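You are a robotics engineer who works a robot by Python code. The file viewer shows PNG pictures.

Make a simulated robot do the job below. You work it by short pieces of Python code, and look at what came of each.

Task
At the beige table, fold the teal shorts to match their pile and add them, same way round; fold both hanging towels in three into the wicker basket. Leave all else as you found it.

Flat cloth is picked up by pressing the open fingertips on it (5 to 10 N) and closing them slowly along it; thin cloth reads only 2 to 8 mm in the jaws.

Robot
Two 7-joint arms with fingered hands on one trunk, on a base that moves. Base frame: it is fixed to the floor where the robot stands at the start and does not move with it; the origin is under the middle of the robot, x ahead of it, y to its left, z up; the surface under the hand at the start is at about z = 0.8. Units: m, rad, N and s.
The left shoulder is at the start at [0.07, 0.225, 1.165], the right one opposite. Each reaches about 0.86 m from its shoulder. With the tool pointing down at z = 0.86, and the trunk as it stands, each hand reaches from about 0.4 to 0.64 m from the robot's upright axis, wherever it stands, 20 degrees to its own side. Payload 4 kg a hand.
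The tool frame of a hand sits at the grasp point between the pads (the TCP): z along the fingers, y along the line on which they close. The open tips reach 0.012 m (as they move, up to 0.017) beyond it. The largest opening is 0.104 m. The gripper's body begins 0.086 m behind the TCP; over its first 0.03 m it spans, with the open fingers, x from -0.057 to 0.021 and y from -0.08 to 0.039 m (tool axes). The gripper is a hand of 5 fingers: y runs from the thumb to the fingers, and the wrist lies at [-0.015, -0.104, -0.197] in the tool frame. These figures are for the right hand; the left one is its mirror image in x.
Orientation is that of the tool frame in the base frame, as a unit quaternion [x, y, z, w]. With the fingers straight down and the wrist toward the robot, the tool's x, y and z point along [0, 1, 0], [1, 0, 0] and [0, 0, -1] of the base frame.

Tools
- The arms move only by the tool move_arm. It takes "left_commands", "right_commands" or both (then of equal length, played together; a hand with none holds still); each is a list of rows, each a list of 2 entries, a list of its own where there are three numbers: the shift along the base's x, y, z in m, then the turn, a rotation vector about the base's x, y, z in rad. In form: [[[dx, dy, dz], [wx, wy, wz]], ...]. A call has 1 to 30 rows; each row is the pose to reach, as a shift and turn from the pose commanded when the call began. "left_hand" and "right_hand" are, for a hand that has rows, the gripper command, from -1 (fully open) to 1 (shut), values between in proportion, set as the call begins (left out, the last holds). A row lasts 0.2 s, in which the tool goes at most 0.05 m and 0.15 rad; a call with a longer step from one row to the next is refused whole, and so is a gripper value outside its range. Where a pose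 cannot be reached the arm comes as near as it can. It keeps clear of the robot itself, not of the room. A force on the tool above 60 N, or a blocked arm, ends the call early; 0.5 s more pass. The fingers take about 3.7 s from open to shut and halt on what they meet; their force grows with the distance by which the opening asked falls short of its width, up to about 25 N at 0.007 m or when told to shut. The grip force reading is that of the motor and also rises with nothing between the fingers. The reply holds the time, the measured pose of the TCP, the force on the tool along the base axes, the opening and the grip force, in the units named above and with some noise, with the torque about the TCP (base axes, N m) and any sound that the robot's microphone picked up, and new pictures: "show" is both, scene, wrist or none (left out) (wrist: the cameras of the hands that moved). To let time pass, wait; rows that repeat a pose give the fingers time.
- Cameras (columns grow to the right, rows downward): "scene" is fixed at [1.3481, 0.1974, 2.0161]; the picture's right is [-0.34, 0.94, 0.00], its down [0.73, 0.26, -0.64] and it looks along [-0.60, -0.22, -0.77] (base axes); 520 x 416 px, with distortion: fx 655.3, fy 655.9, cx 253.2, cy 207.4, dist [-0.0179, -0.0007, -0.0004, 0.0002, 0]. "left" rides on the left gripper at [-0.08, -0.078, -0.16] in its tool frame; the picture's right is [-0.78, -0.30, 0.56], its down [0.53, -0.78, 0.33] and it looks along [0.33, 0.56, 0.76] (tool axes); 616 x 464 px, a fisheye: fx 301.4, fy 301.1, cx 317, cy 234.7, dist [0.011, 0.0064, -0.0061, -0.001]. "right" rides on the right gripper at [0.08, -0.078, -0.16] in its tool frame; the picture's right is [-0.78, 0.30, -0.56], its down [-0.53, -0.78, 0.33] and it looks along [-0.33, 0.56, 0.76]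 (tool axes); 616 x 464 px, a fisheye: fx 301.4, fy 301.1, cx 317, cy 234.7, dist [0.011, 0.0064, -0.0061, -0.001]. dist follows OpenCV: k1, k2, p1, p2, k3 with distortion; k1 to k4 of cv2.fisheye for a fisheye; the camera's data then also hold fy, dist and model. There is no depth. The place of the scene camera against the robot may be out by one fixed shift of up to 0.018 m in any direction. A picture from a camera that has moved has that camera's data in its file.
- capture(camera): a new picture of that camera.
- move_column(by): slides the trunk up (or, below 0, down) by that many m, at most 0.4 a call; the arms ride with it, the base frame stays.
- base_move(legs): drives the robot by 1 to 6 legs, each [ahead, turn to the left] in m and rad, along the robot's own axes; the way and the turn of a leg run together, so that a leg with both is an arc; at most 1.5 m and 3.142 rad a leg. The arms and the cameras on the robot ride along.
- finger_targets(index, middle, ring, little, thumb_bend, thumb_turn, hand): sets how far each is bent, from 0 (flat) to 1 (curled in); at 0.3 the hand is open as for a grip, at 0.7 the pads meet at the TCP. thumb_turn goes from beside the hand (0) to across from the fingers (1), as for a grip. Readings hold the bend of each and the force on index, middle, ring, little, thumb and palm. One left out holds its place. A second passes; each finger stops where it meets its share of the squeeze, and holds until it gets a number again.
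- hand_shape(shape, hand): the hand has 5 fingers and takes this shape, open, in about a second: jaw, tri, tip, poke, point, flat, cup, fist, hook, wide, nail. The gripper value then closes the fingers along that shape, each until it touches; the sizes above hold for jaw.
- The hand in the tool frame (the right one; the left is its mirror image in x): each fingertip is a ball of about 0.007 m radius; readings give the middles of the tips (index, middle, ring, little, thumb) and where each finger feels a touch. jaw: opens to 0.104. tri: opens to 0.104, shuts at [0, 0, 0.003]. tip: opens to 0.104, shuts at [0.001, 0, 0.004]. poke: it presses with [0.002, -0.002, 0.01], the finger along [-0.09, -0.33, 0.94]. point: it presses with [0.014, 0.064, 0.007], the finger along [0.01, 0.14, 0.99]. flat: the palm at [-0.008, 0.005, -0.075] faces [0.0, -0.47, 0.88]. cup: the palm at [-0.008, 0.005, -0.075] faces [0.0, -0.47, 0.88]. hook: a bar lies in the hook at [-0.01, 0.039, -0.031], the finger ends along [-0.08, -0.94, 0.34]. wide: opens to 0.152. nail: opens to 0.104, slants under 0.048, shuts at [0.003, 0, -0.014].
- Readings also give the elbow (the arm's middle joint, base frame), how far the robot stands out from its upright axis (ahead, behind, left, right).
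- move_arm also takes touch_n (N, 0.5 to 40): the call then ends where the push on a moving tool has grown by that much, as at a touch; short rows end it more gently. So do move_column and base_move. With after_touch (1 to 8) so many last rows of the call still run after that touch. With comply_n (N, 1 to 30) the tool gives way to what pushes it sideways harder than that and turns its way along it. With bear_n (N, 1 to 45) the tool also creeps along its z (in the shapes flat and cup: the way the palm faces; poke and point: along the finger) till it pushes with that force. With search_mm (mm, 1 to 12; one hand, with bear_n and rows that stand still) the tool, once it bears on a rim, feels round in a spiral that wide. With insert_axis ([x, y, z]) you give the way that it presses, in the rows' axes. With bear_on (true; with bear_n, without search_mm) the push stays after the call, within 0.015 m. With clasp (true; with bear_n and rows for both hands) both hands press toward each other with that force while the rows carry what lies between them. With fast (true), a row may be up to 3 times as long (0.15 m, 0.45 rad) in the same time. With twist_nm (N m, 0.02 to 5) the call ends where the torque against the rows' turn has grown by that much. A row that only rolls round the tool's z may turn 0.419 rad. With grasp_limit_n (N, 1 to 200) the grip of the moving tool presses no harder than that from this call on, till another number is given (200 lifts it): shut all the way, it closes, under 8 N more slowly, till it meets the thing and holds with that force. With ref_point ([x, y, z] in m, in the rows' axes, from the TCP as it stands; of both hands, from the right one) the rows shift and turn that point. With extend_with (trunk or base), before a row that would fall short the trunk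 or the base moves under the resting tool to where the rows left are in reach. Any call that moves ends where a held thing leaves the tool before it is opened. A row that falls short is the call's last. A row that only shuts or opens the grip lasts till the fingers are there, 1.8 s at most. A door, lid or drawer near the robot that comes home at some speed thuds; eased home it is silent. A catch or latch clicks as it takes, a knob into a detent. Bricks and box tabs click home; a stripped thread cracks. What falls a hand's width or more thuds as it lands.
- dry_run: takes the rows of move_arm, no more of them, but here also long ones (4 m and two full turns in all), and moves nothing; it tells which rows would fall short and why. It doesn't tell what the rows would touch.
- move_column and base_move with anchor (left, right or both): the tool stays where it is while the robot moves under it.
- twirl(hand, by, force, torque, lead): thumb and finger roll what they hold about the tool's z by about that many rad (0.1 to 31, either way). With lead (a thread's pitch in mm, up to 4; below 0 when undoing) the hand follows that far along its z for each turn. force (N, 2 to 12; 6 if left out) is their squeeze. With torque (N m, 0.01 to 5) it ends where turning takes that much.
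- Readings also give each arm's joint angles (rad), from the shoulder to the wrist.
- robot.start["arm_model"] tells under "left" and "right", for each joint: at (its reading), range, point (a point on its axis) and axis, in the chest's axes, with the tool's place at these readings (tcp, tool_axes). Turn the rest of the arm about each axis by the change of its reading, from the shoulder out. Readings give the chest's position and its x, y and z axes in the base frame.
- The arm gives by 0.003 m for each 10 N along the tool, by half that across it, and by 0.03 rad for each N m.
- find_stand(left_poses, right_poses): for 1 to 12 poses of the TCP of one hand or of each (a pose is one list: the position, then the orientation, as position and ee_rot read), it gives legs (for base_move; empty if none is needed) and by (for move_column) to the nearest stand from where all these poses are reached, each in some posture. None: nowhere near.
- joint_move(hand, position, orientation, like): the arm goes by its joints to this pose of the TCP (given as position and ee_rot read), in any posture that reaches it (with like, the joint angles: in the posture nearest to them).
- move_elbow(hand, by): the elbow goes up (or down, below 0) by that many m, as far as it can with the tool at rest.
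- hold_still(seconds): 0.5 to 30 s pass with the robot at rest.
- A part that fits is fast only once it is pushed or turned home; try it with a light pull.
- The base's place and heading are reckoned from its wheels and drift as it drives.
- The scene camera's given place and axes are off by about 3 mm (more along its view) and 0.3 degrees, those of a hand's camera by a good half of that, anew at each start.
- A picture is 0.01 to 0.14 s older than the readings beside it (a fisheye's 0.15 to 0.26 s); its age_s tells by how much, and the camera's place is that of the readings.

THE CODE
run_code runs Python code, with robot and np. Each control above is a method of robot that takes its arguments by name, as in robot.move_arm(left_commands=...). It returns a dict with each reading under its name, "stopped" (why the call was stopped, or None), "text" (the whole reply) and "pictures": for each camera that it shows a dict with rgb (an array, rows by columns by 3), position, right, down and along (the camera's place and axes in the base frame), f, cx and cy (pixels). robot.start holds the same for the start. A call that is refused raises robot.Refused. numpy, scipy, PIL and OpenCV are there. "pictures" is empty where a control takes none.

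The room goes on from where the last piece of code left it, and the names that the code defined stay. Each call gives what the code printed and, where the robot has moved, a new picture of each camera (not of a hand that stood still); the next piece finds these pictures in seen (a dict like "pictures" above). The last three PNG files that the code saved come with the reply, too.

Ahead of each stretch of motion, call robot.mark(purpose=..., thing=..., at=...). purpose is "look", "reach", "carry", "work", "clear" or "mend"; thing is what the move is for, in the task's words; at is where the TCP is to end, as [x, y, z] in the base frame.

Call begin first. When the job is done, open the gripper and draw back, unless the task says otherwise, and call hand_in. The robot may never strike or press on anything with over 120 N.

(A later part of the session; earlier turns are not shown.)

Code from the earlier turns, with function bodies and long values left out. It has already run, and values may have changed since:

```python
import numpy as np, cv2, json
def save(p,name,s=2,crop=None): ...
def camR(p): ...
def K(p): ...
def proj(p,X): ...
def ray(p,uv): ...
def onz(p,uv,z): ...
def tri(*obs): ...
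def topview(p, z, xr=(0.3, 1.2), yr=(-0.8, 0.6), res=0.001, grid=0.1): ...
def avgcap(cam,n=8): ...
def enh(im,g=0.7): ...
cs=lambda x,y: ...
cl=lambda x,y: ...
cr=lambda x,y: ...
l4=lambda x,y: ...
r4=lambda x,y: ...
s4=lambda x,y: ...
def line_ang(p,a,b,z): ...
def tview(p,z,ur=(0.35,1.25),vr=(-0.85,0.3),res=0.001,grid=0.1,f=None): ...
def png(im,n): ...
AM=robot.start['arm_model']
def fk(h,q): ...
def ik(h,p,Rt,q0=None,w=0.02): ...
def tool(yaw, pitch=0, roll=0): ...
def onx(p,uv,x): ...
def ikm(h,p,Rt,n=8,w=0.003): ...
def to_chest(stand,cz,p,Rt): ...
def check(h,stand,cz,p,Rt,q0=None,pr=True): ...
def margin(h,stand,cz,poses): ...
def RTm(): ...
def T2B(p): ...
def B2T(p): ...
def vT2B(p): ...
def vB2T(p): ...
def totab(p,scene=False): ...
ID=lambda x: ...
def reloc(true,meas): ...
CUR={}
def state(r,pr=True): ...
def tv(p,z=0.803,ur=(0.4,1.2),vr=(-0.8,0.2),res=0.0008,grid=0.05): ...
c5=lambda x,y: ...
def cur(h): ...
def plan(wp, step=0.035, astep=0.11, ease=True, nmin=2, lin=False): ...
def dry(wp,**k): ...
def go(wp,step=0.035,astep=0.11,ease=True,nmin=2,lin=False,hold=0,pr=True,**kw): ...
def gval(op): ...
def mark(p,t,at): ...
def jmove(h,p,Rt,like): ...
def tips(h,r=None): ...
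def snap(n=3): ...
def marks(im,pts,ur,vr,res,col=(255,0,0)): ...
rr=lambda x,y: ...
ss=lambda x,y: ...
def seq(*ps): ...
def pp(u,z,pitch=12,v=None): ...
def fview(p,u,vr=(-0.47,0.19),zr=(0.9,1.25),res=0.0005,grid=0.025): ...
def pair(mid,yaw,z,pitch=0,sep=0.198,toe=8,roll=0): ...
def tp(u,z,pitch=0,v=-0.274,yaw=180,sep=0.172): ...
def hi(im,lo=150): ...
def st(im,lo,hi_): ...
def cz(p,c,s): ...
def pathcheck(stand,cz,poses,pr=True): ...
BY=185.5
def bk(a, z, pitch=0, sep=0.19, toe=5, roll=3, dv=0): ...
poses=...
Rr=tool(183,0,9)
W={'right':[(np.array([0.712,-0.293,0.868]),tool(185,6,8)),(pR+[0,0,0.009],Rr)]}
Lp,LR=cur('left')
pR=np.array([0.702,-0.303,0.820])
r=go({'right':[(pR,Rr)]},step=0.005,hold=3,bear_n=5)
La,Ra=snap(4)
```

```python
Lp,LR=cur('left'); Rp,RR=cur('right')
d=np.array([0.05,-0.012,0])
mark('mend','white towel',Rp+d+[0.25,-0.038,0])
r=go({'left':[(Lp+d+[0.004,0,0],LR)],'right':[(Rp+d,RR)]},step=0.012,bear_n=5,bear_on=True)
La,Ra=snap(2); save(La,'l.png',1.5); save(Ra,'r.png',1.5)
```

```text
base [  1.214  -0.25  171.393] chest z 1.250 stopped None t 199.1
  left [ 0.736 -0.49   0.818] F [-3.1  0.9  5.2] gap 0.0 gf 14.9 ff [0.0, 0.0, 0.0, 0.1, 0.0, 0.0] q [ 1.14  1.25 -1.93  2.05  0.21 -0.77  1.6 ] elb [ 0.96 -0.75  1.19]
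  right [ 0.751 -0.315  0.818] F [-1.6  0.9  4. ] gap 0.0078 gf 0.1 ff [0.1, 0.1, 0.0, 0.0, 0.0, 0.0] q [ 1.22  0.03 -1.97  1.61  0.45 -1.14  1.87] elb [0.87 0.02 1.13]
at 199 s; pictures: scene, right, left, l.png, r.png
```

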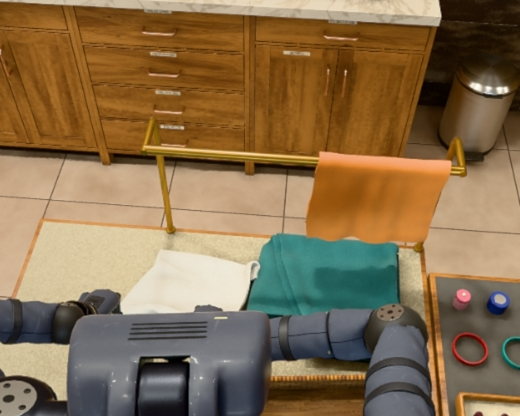

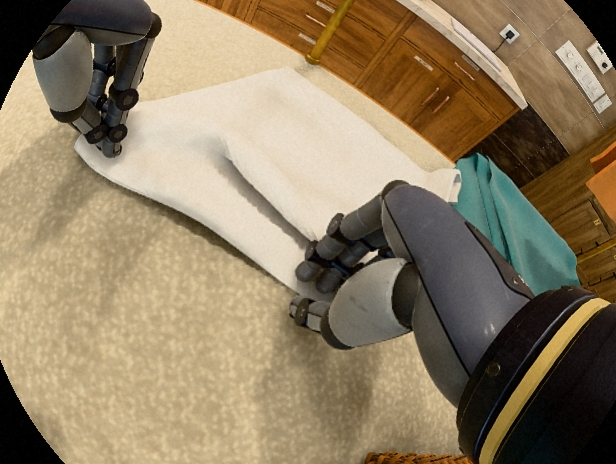

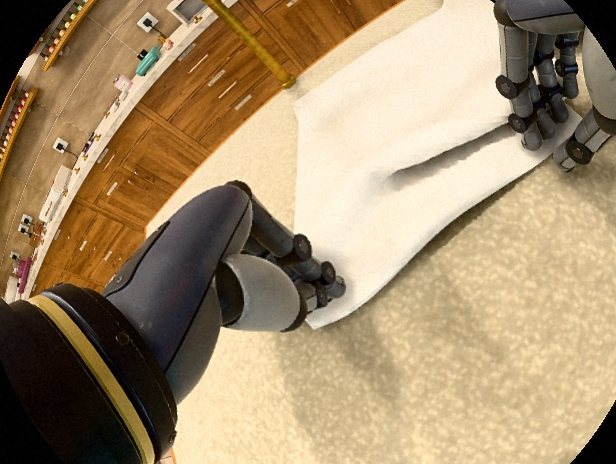

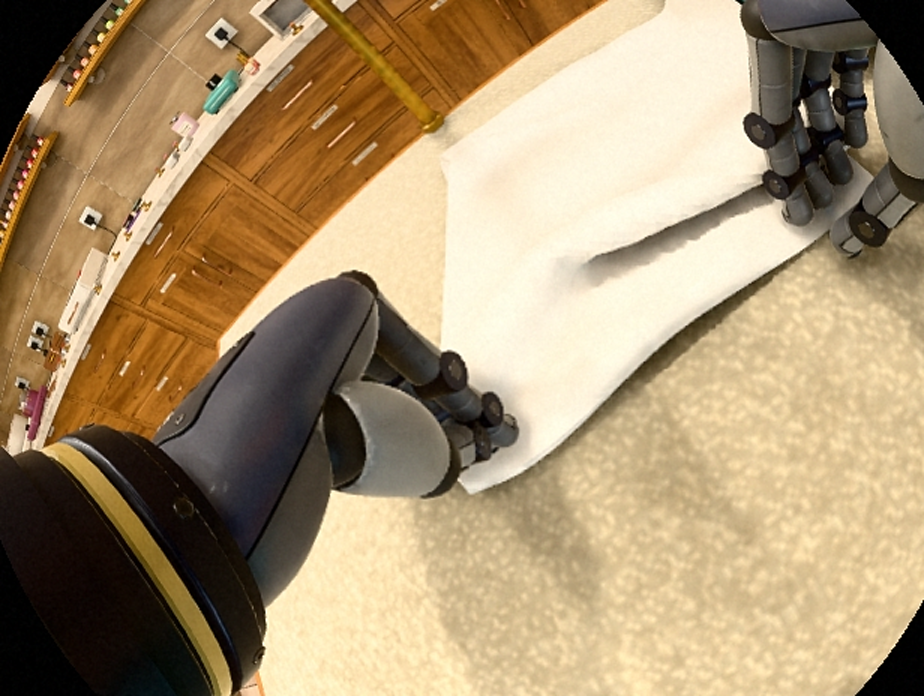

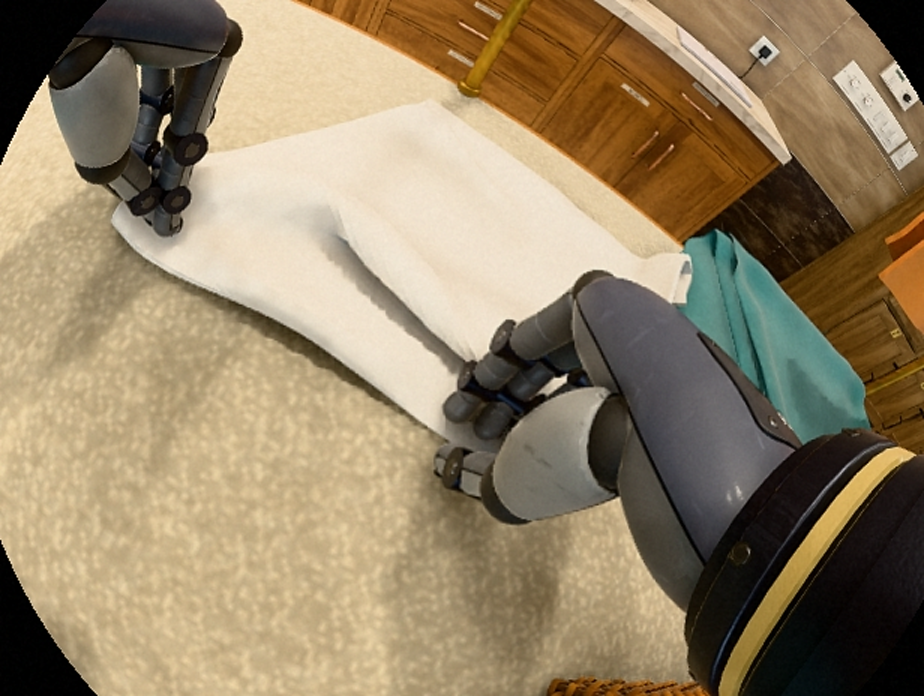

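```python
r=robot.base_move(legs=[[-0.25,0.0]],touch_n=15); state(r); print(r['text'][:300])
La,Ra=snap(4); S=totab(avgcap('scene',4),True); save(La,'l.png',2); save(Ra,'r.png',2); save(S,'s.png',2)
```

```text
base [  1.456  -0.29  171.794] chest z 1.250 stopped None t 204.4
  left [ 0.981 -0.528  0.818] F [-3.1  0.4  4.3] gap 0.0 gf 15.0 ff [0.0, 0.0, 0.0, 0.1, 0.0, 0.1] q [ 1.14  1.25 -1.93  2.05  0.21 -0.77  1.6 ] elb [ 1.2  -0.79  1.19]
  right [ 0.997 -0.353  0.817] F [-1.5  0.4  1.6] gap 0.0082 gf 0.0 ff [0.0, 0.0, 0.0, 0.0, 0.0, 0.0] q [ 1.22  0.03 -1.97  1.61  0.45 -1.14  1.87] elb [ 1.12 -0.02  1.13]
clock: 204.4
left_position: [1.0783, -0.3495, 0.8183]
left_ee_rot: [0.784, -0.62, -0.021, -0.012]
left_force: [-3.1, -0.6, 4.3]
left_ft_torque: [-0.05, 0.03, -0.04]
left_finger_gap: 0.0
left_finger_force: 15.0
left_shape: jaw
left_bend: [0.71, 0.71, 0.72, 0.72, 0.7, 1.0]
left_finger forces: [0.0, 0.
at 204 s; pictures: scene, right, left, l.png, r.png, s.png
```

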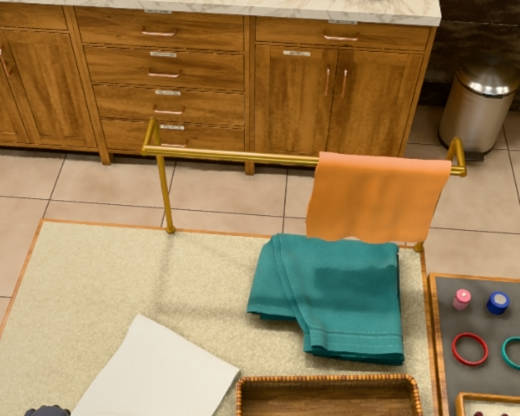

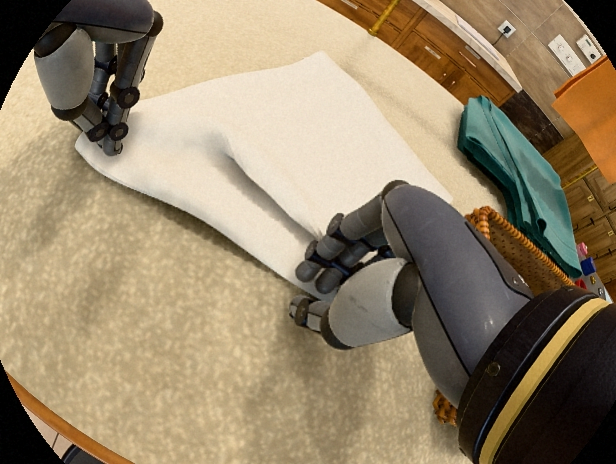

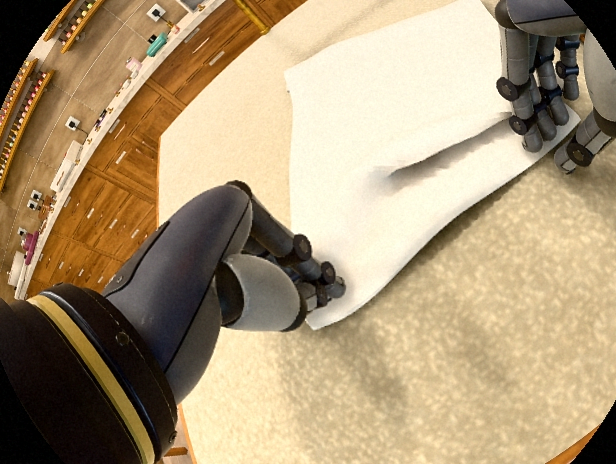

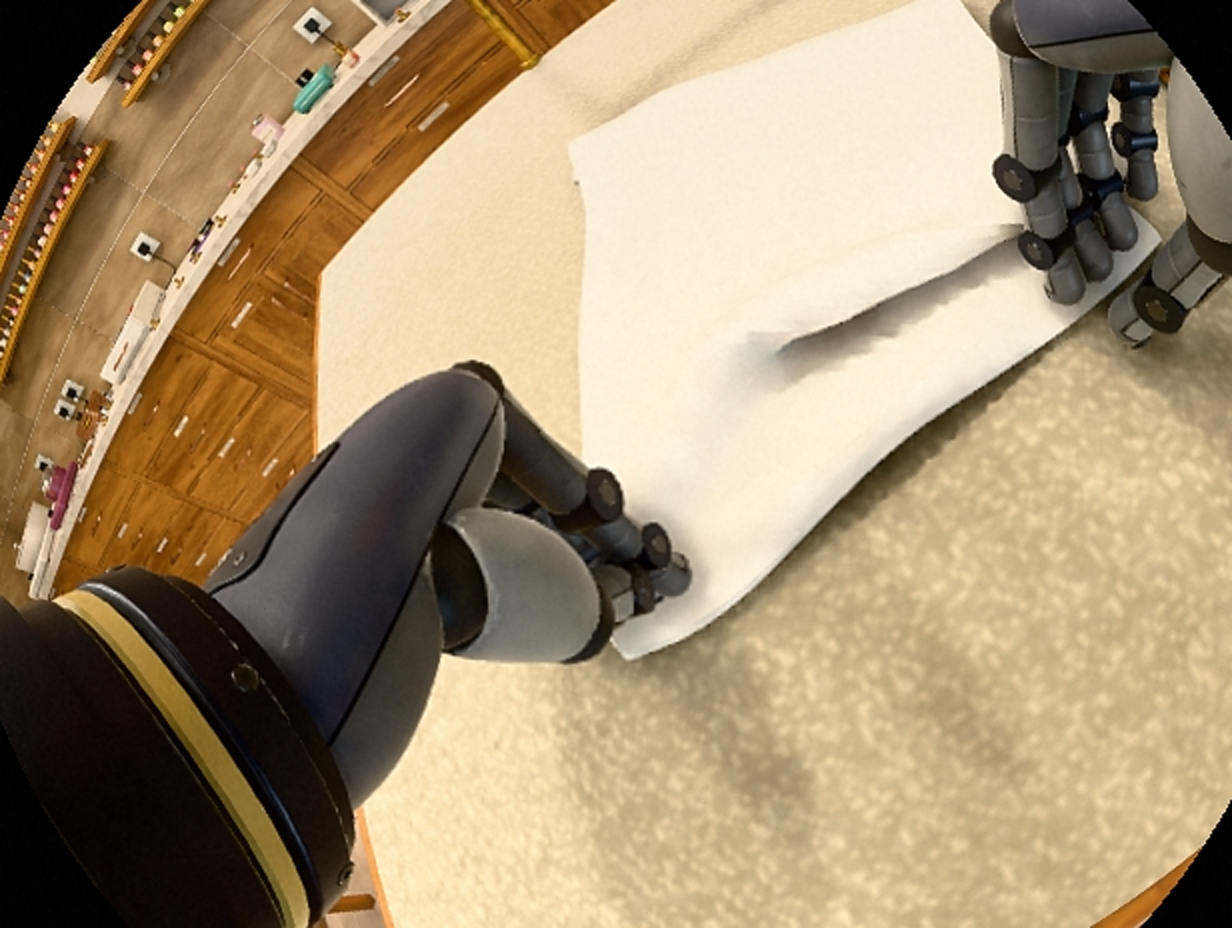

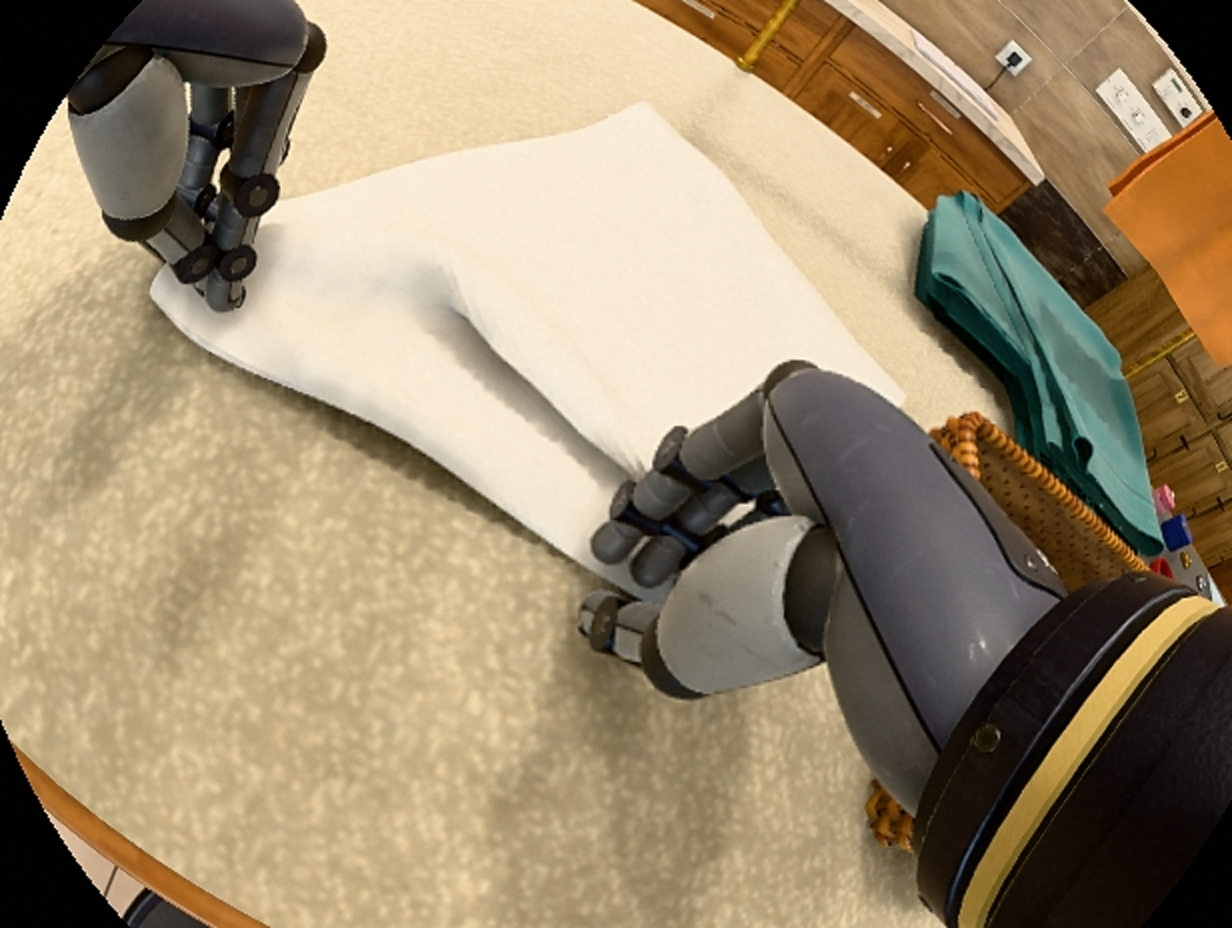

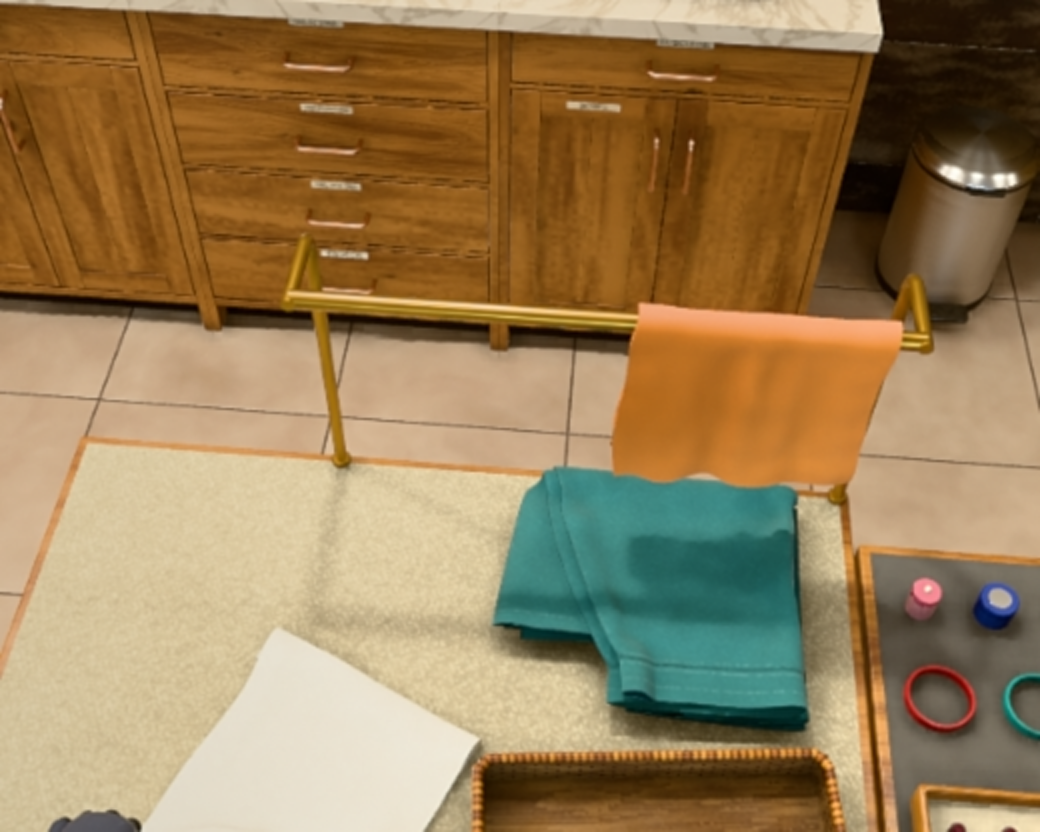

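```python
La,Ra=snap(12); S=totab(avgcap('scene',8),True)
ur=(0.62,1.08); vr=(-0.62,-0.18); res=0.0007
a=tv(La,0.808,ur,vr,res,0.04); b=tv(Ra,0.808,ur,vr,res,0.04); c=tv(S,0.808,ur,vr,res,0.04)
d=st(tview(La,0.808,ur,vr,res,10,f=ID),205,240)
png(np.vstack([np.hstack([a,b]),np.hstack([c,d])]),'a.png')
png(np.hstack([cz(La,(265,50,345,130),8),cz(Ra,(280,35,360,115),8)]),'b.png')
print('foot',tri((La,(265,32)),(Ra,(372,33))), 'far-left',tri((La,(284.5,73)),(Ra,(321,50.5))))
print('near-left',tri((La,(314,330)),(Ra,(75,147))))
```

```text
foot (array([ 0.442, -0.425,  0.794]), array([0.002, 0.002])) far-left (array([ 0.713, -0.457,  0.819]), array([0.002, 0.002]))
near-left (array([ 0.996, -0.55 ,  0.809]), array([0.001, 0.001]))
at 204 s; pictures: a.png, b.png
```

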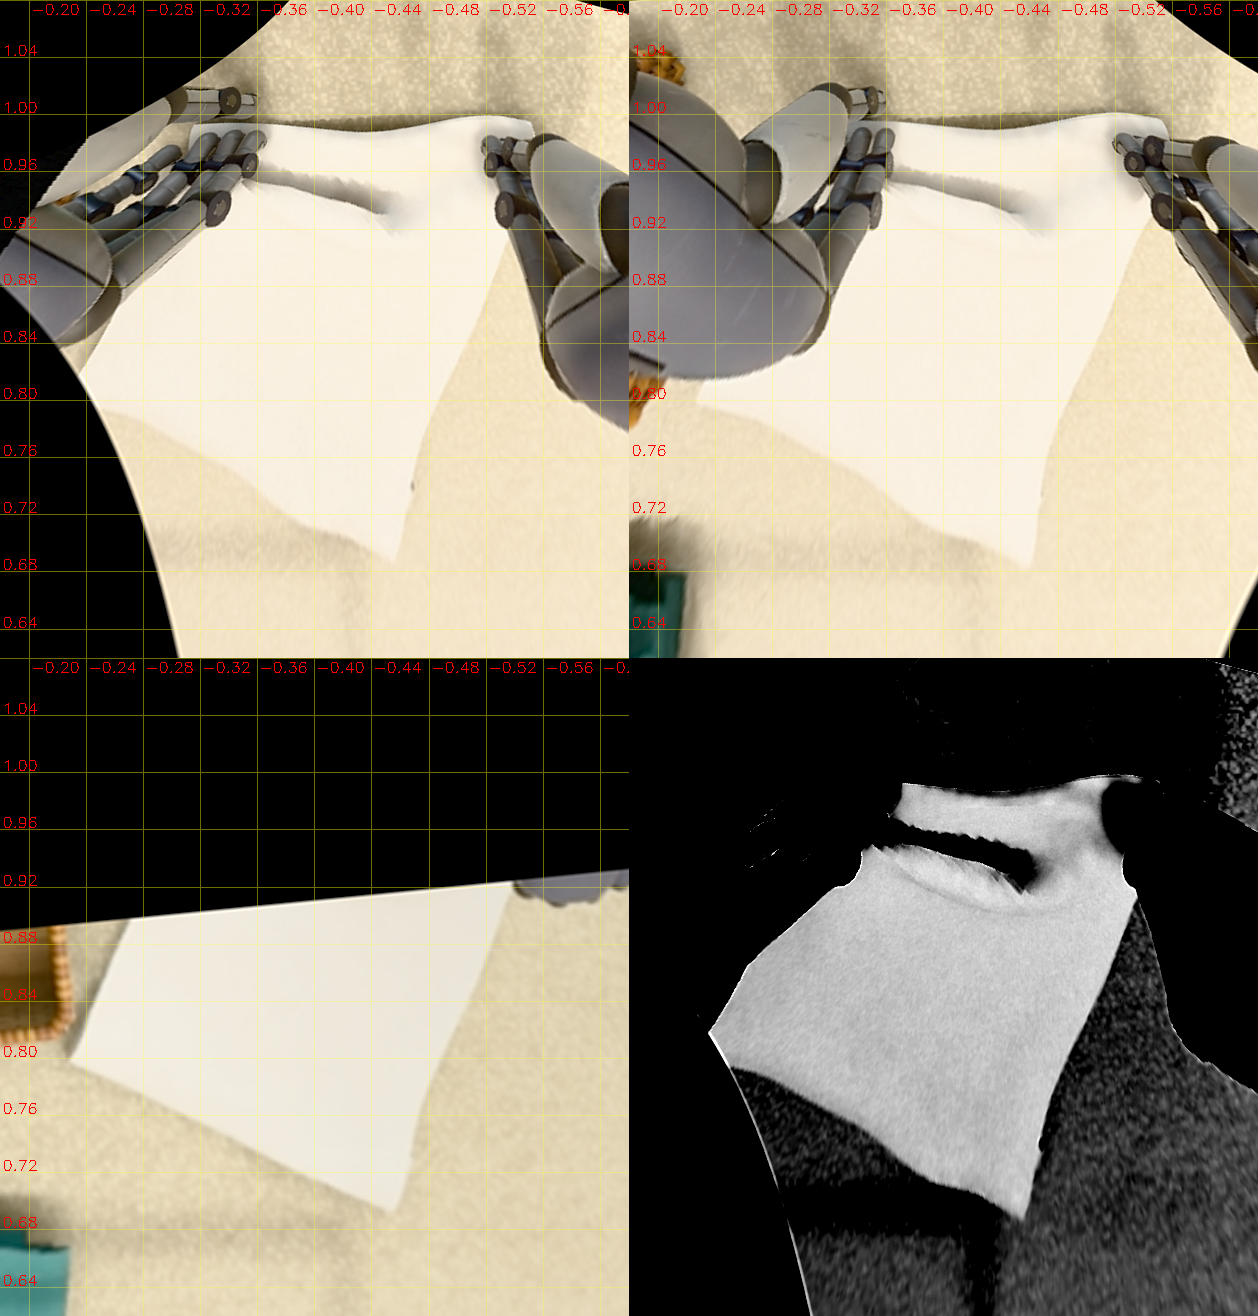

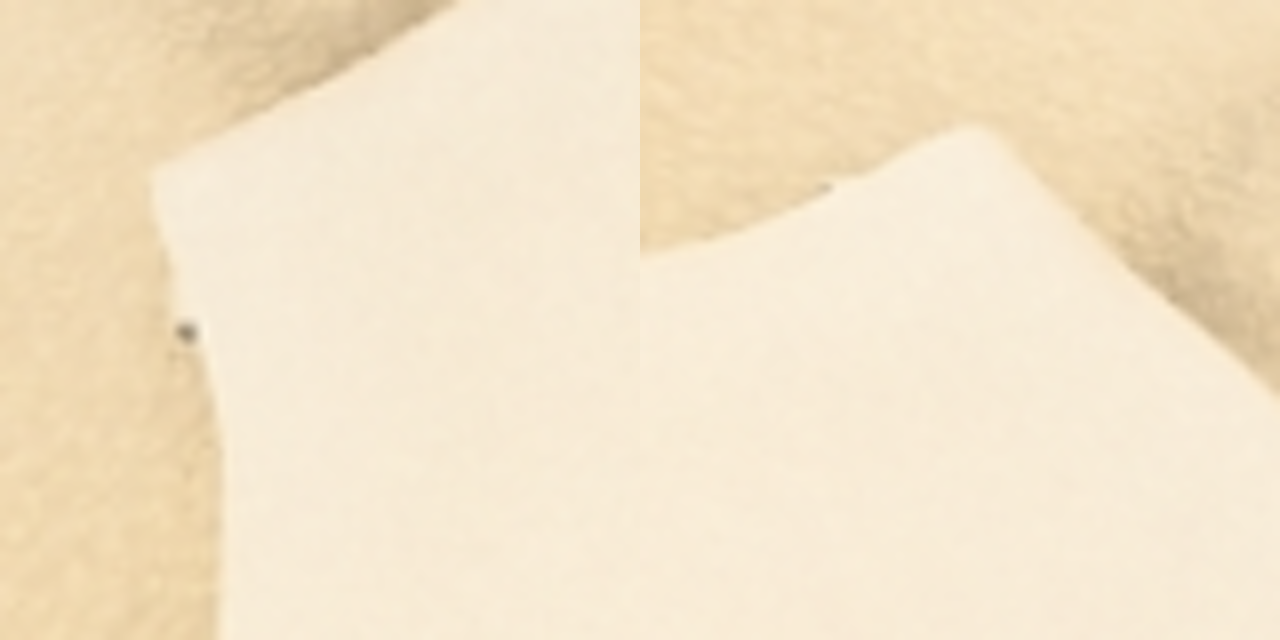

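```python
Rh=tool(160,0,0)
ph=np.array([0.832,-0.318,0.826])
W={'left':[(np.array([0.972,-0.522,0.848]),tool(173,0,-3)),(np.array([0.87,-0.43,0.862]),tool(165,0,-1)),(ph+[0,-0.008,0.016],Rh),(ph,Rh)]}
dry(W)
mark('mend','white towel',ph)
r=go({'left':[W['left'][0]]},step=0.02)
r=go({'left':W['left'][1:]},step=0.035,left_hand=gval(0.055))
r=go({'left':[(ph-[0,0,0.005],Rh)]},step=0.005,hold=3,bear_n=6,bear_on=True)
print(tips('left').round(3))
La,Ra=snap(4); save(La,'l.png',1.5); save(Ra,'r.png',1.5)
```

```text
10 rows: every row is in reach
base [  1.455  -0.29  171.794] chest z 1.250 stopped None t 205.3
  left [ 0.972 -0.522  0.848] F [-2.3  0.2 -1.8] gap 0.0 gf 14.8 ff [0.0, 0.1, 0.1, 0.0, 0.0, 0.1] q [ 1.22  1.27 -1.91  2.1   0.34 -0.79  1.48] elb [ 1.2  -0.79  1.2 ]
  right [ 0.997 -0.353  0.818] F [-0.7  0.7  1.2] gap 0.0075 gf 0.0 ff [0.1, 0.1, 0.0, 0.1, 0.2, 0.0] q [ 1.22  0.03 -1.97  1.61  0.45 -1.14  1.87] elb [ 1.12 -0.02  1.13]
base [  1.455  -0.29  171.794] chest z 1.250 stopped None t 207.8
  left [ 0.831 -0.318  0.825] F [-1.5  1.1  1.2] gap 0.0547 gf 0.1 ff [0.0, 0.0, 0.0, 0.0, 0.0, 0.0] q [ 1.31  0.54 -1.89  1.45  0.69 -0.73  1.22] elb [ 1.05 -0.61  1.17]
  right [ 0.996 -0.353  0.818] F [-0.5  0.8  1.7] gap 0.0078 gf 0.0 ff [0.1, 0.0, 0.0, 0.1, 0.1, 0.1] q [ 1.22  0.03 -1.97  1.61  0.45 -1.14  1.87] elb [ 1.12 -0.02  1.13]
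base [  1.455  -0.29  171.794] chest z 1.250 stopped None t 209.3
  left [ 0.832 -0.318  0.818] F [-2.5  1.5  3.9] gap 0.0547 gf 0.1 ff [0.0, 0.0, 0.1, 0.0, 0.0, 0.0] q [ 1.28  0.54 -1.88  1.44  0.65 -0.74  1.25] elb [ 1.06 -0.61  1.16]
  right [ 0.996 -0.353  0.817] F [-0.5  1.   1.5] gap 0.0085 gf 0.1 ff [0.1, 0.0, 0.1, 0.0, 0.0, 0.0] q [ 1.22  0.03 -1.97  1.61  0.45 -1.14  1.87] elb [ 1.12 -0.02  1.13]
[[ 0.802 -0.301  0.814]
 [ 0.796 -0.317  0.816]
 [ 0.789 -0.332  0.819]
 [ 0.784 -0.345  0.831]
 [ 0.865 -0.329  0.815]]
at 209 s; pictures: scene, left, l.png, r.png
```

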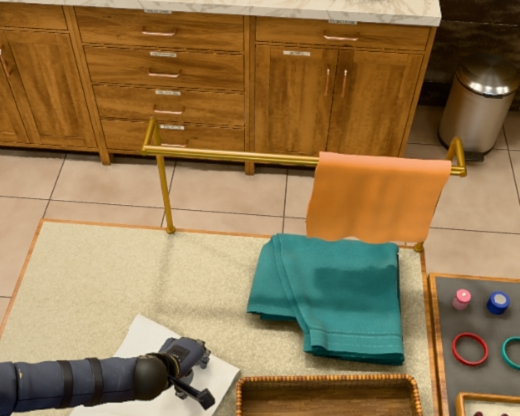

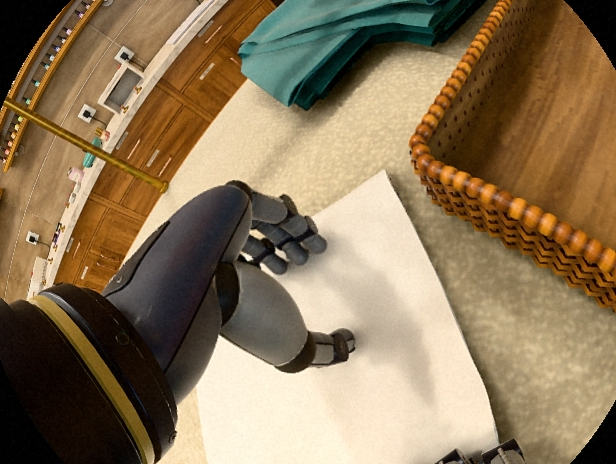

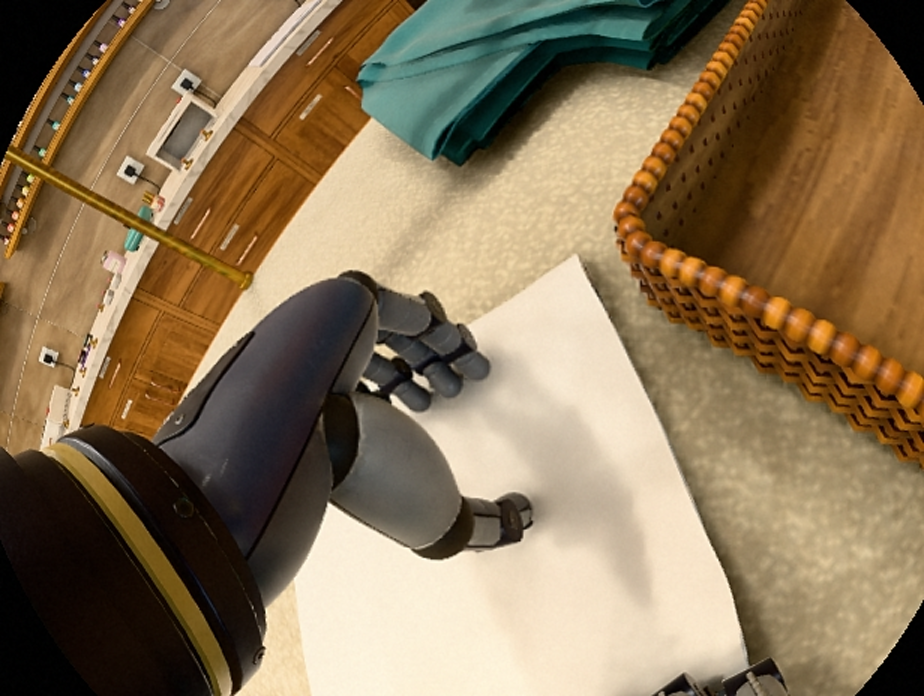

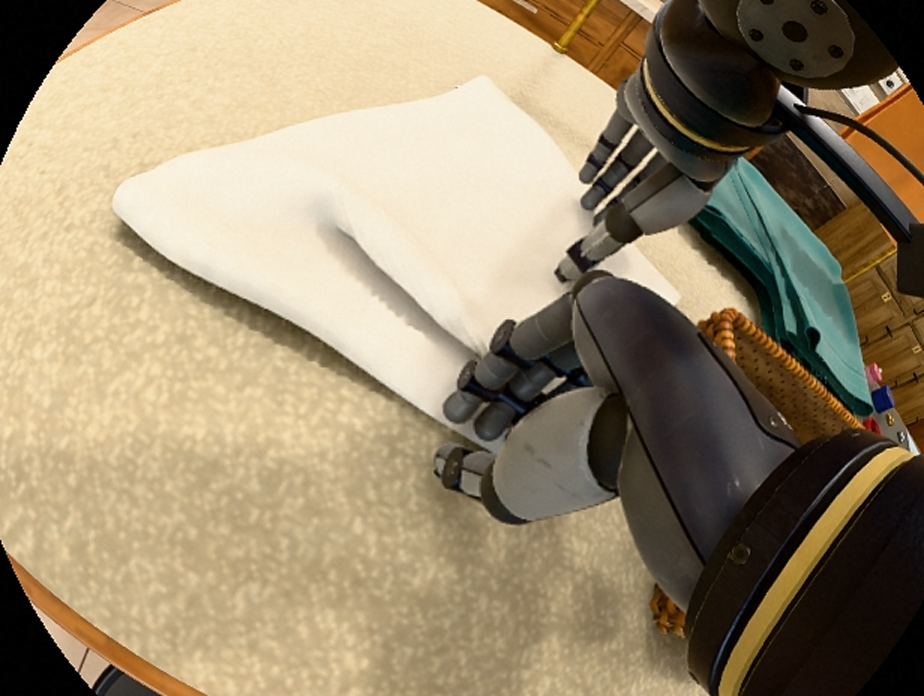

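```python
La,Ra=snap(16)
a=cz(Ra,(60,80,330,310),5); png(a,'a.png')
png(cv2.resize(st(Ra['rgb'][80:310,60:330],170,240),None,fx=5,fy=5,interpolation=cv2.INTER_CUBIC),'b.png')
png(cz(La,(360,160,530,464),4),'c.png')
```

```text
at 209 s; pictures: a.png, b.png, c.png
```

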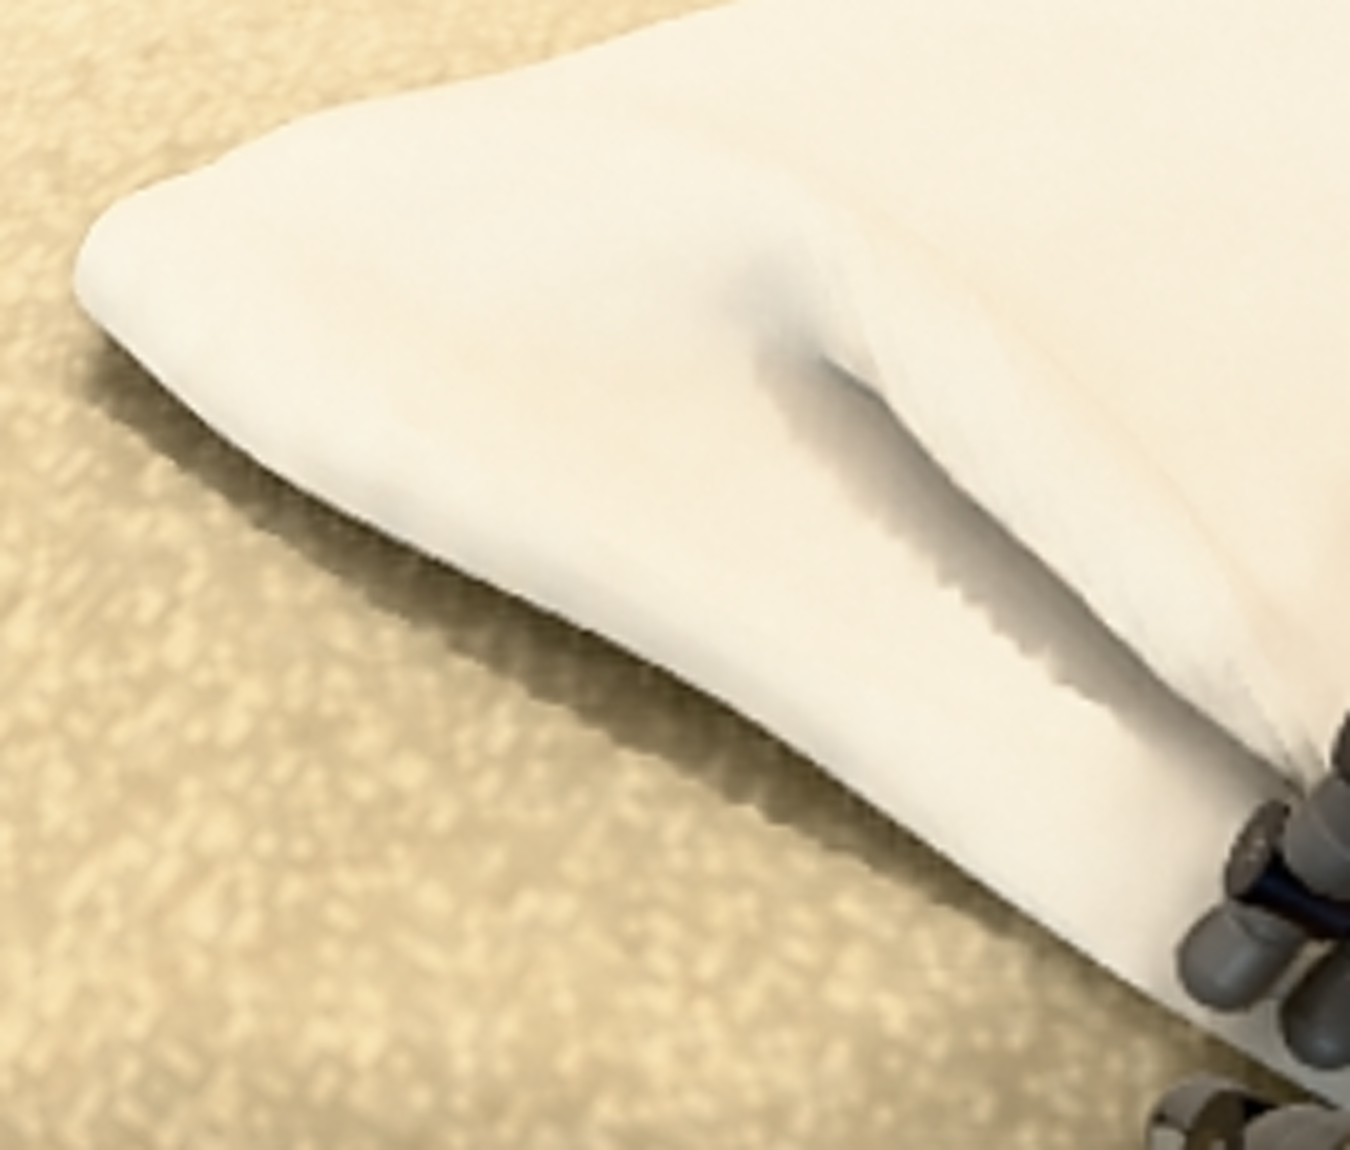

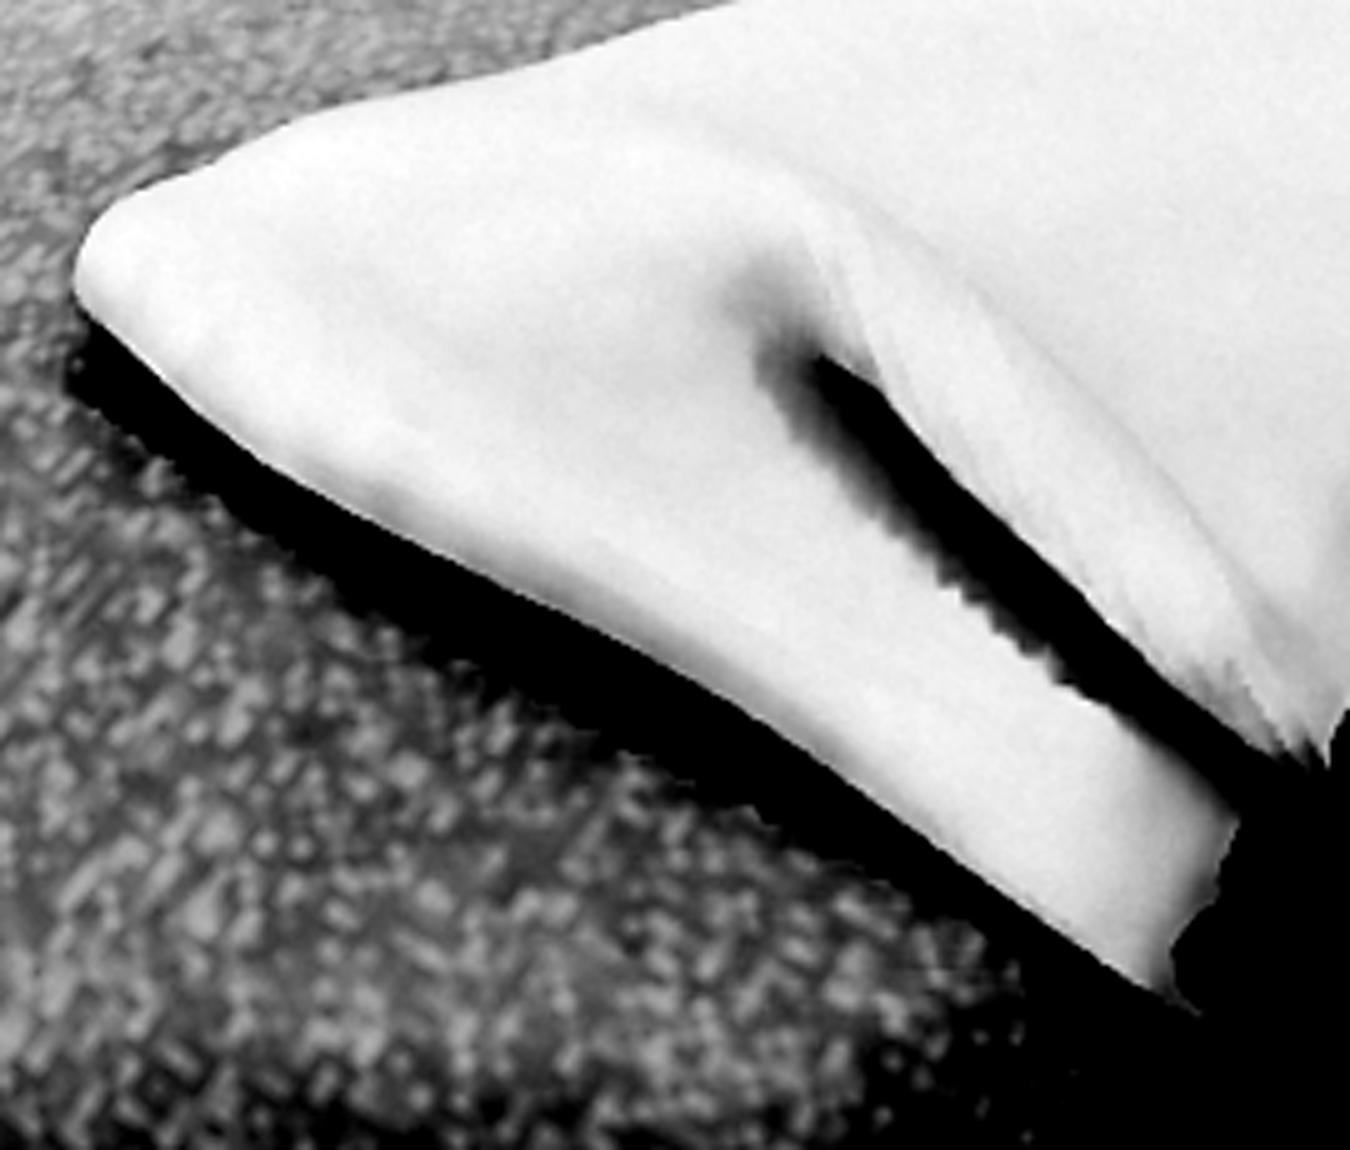

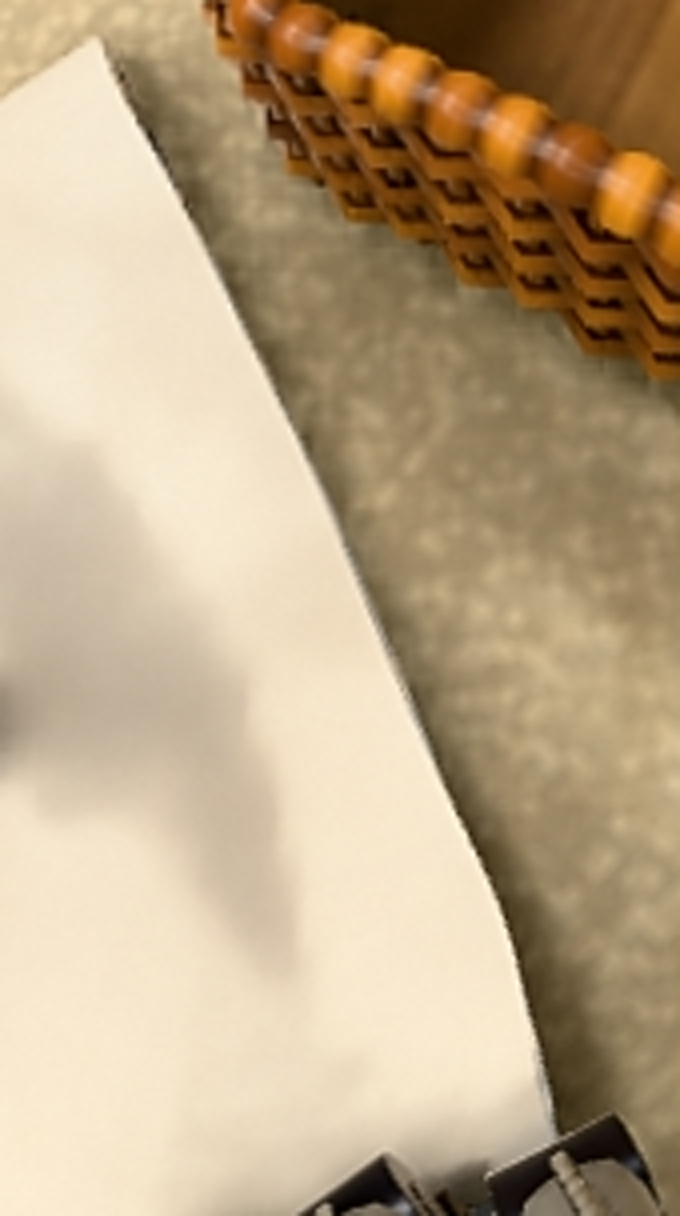

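```python
Rp,RR=cur('right')
W={'right':[(Rp+[0.076,-0.032,0],tool(170,0,7))]}
dry(W)
mark('mend','white towel',W['right'][0][0])
r=go(W,step=0.010,bear_n=4)
La,Ra=snap(6); save(La,'l.png',1.5); save(Ra,'r.png',2)
```

```text
3 rows: every row is in reach
base [  1.455  -0.29  171.794] chest z 1.250 stopped None t 211.8
  left [ 0.832 -0.318  0.817] F [-1.8  1.6  5.7] gap 0.0551 gf 0.2 ff [0.1, 0.0, 0.0, 0.0, 0.0, 0.1] q [ 1.28  0.54 -1.88  1.44  0.65 -0.74  1.25] elb [ 1.06 -0.61  1.16]
  right [ 1.072 -0.386  0.817] F [-1.5  0.4  4.5] gap 0.0078 gf 0.1 ff [0.1, 0.0, 0.0, 0.0, 0.0, 0.1] q [ 1.07 -0.12 -1.94  1.66  0.4  -1.53  2.09] elb [ 1.13 -0.07  1.09]
at 212 s; pictures: scene, right, l.png, r.png
```

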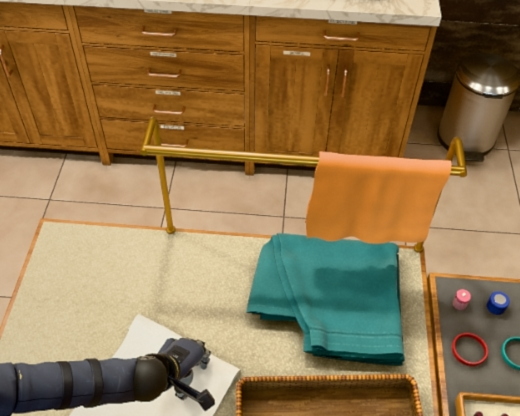

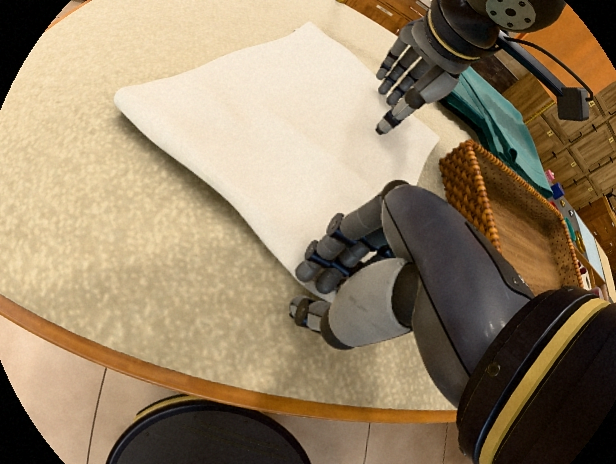

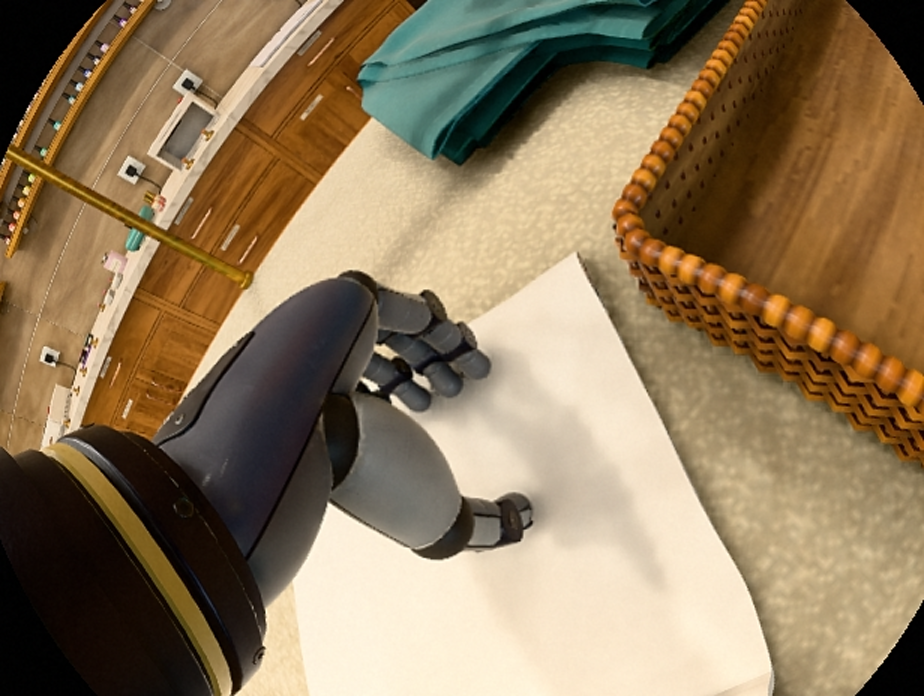

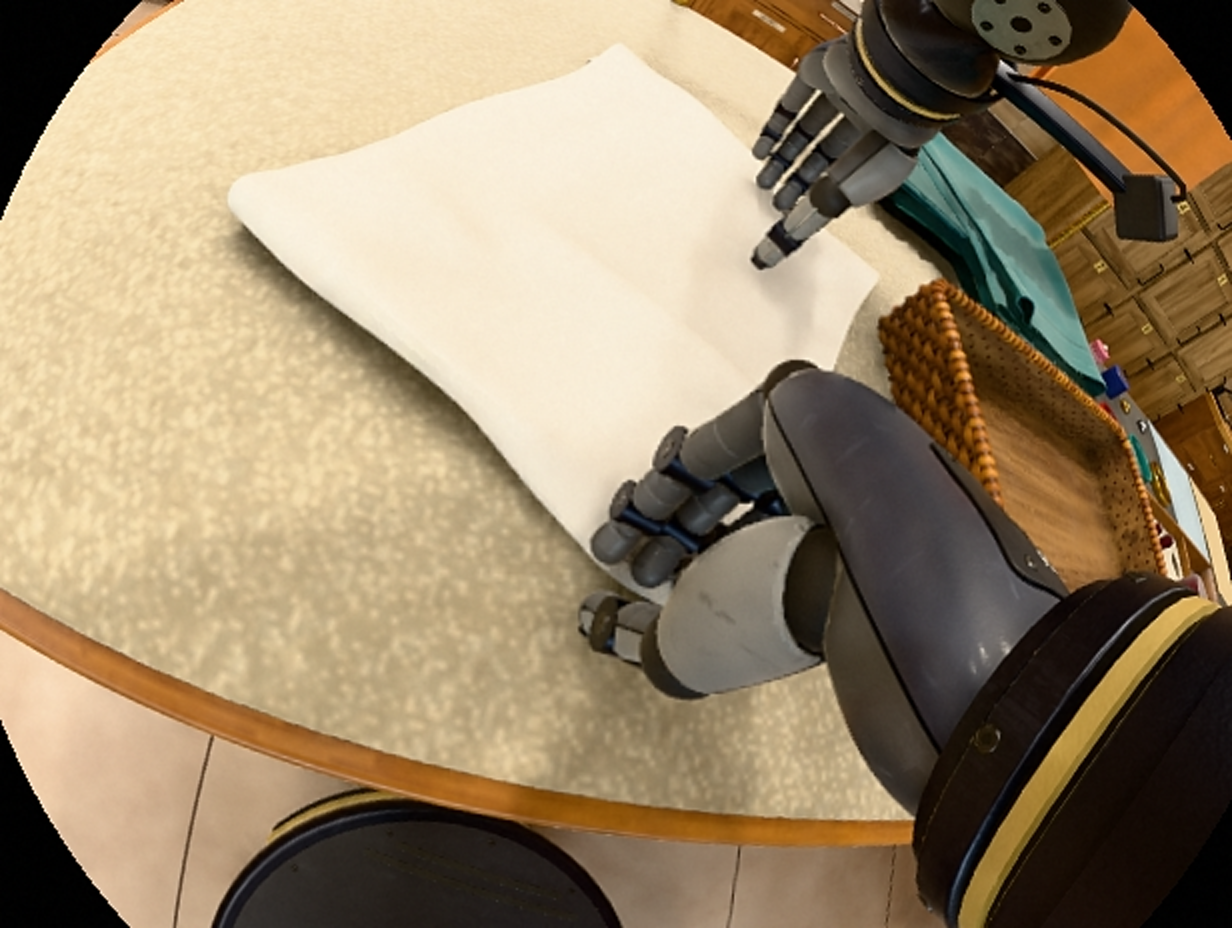

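```python
La,Ra=snap(16)
ur=(0.66,1.14); vr=(-0.62,-0.18); res=0.0007
a=tv(La,0.808,ur,vr,res,0.04); b=tv(Ra,0.808,ur,vr,res,0.04)
png(np.hstack([a,b]),'a.png')
png(cv2.resize(st(Ra['rgb'][10:310,100:450],205,240),None,fx=4,fy=4,interpolation=cv2.INTER_CUBIC),'b.png')
png(cv2.resize(st(La['rgb'][160:464,180:540],190,245),None,fx=3,fy=3,interpolation=cv2.INTER_CUBIC),'c.png')
```

```text
at 212 s; pictures: a.png, b.png, c.png
```

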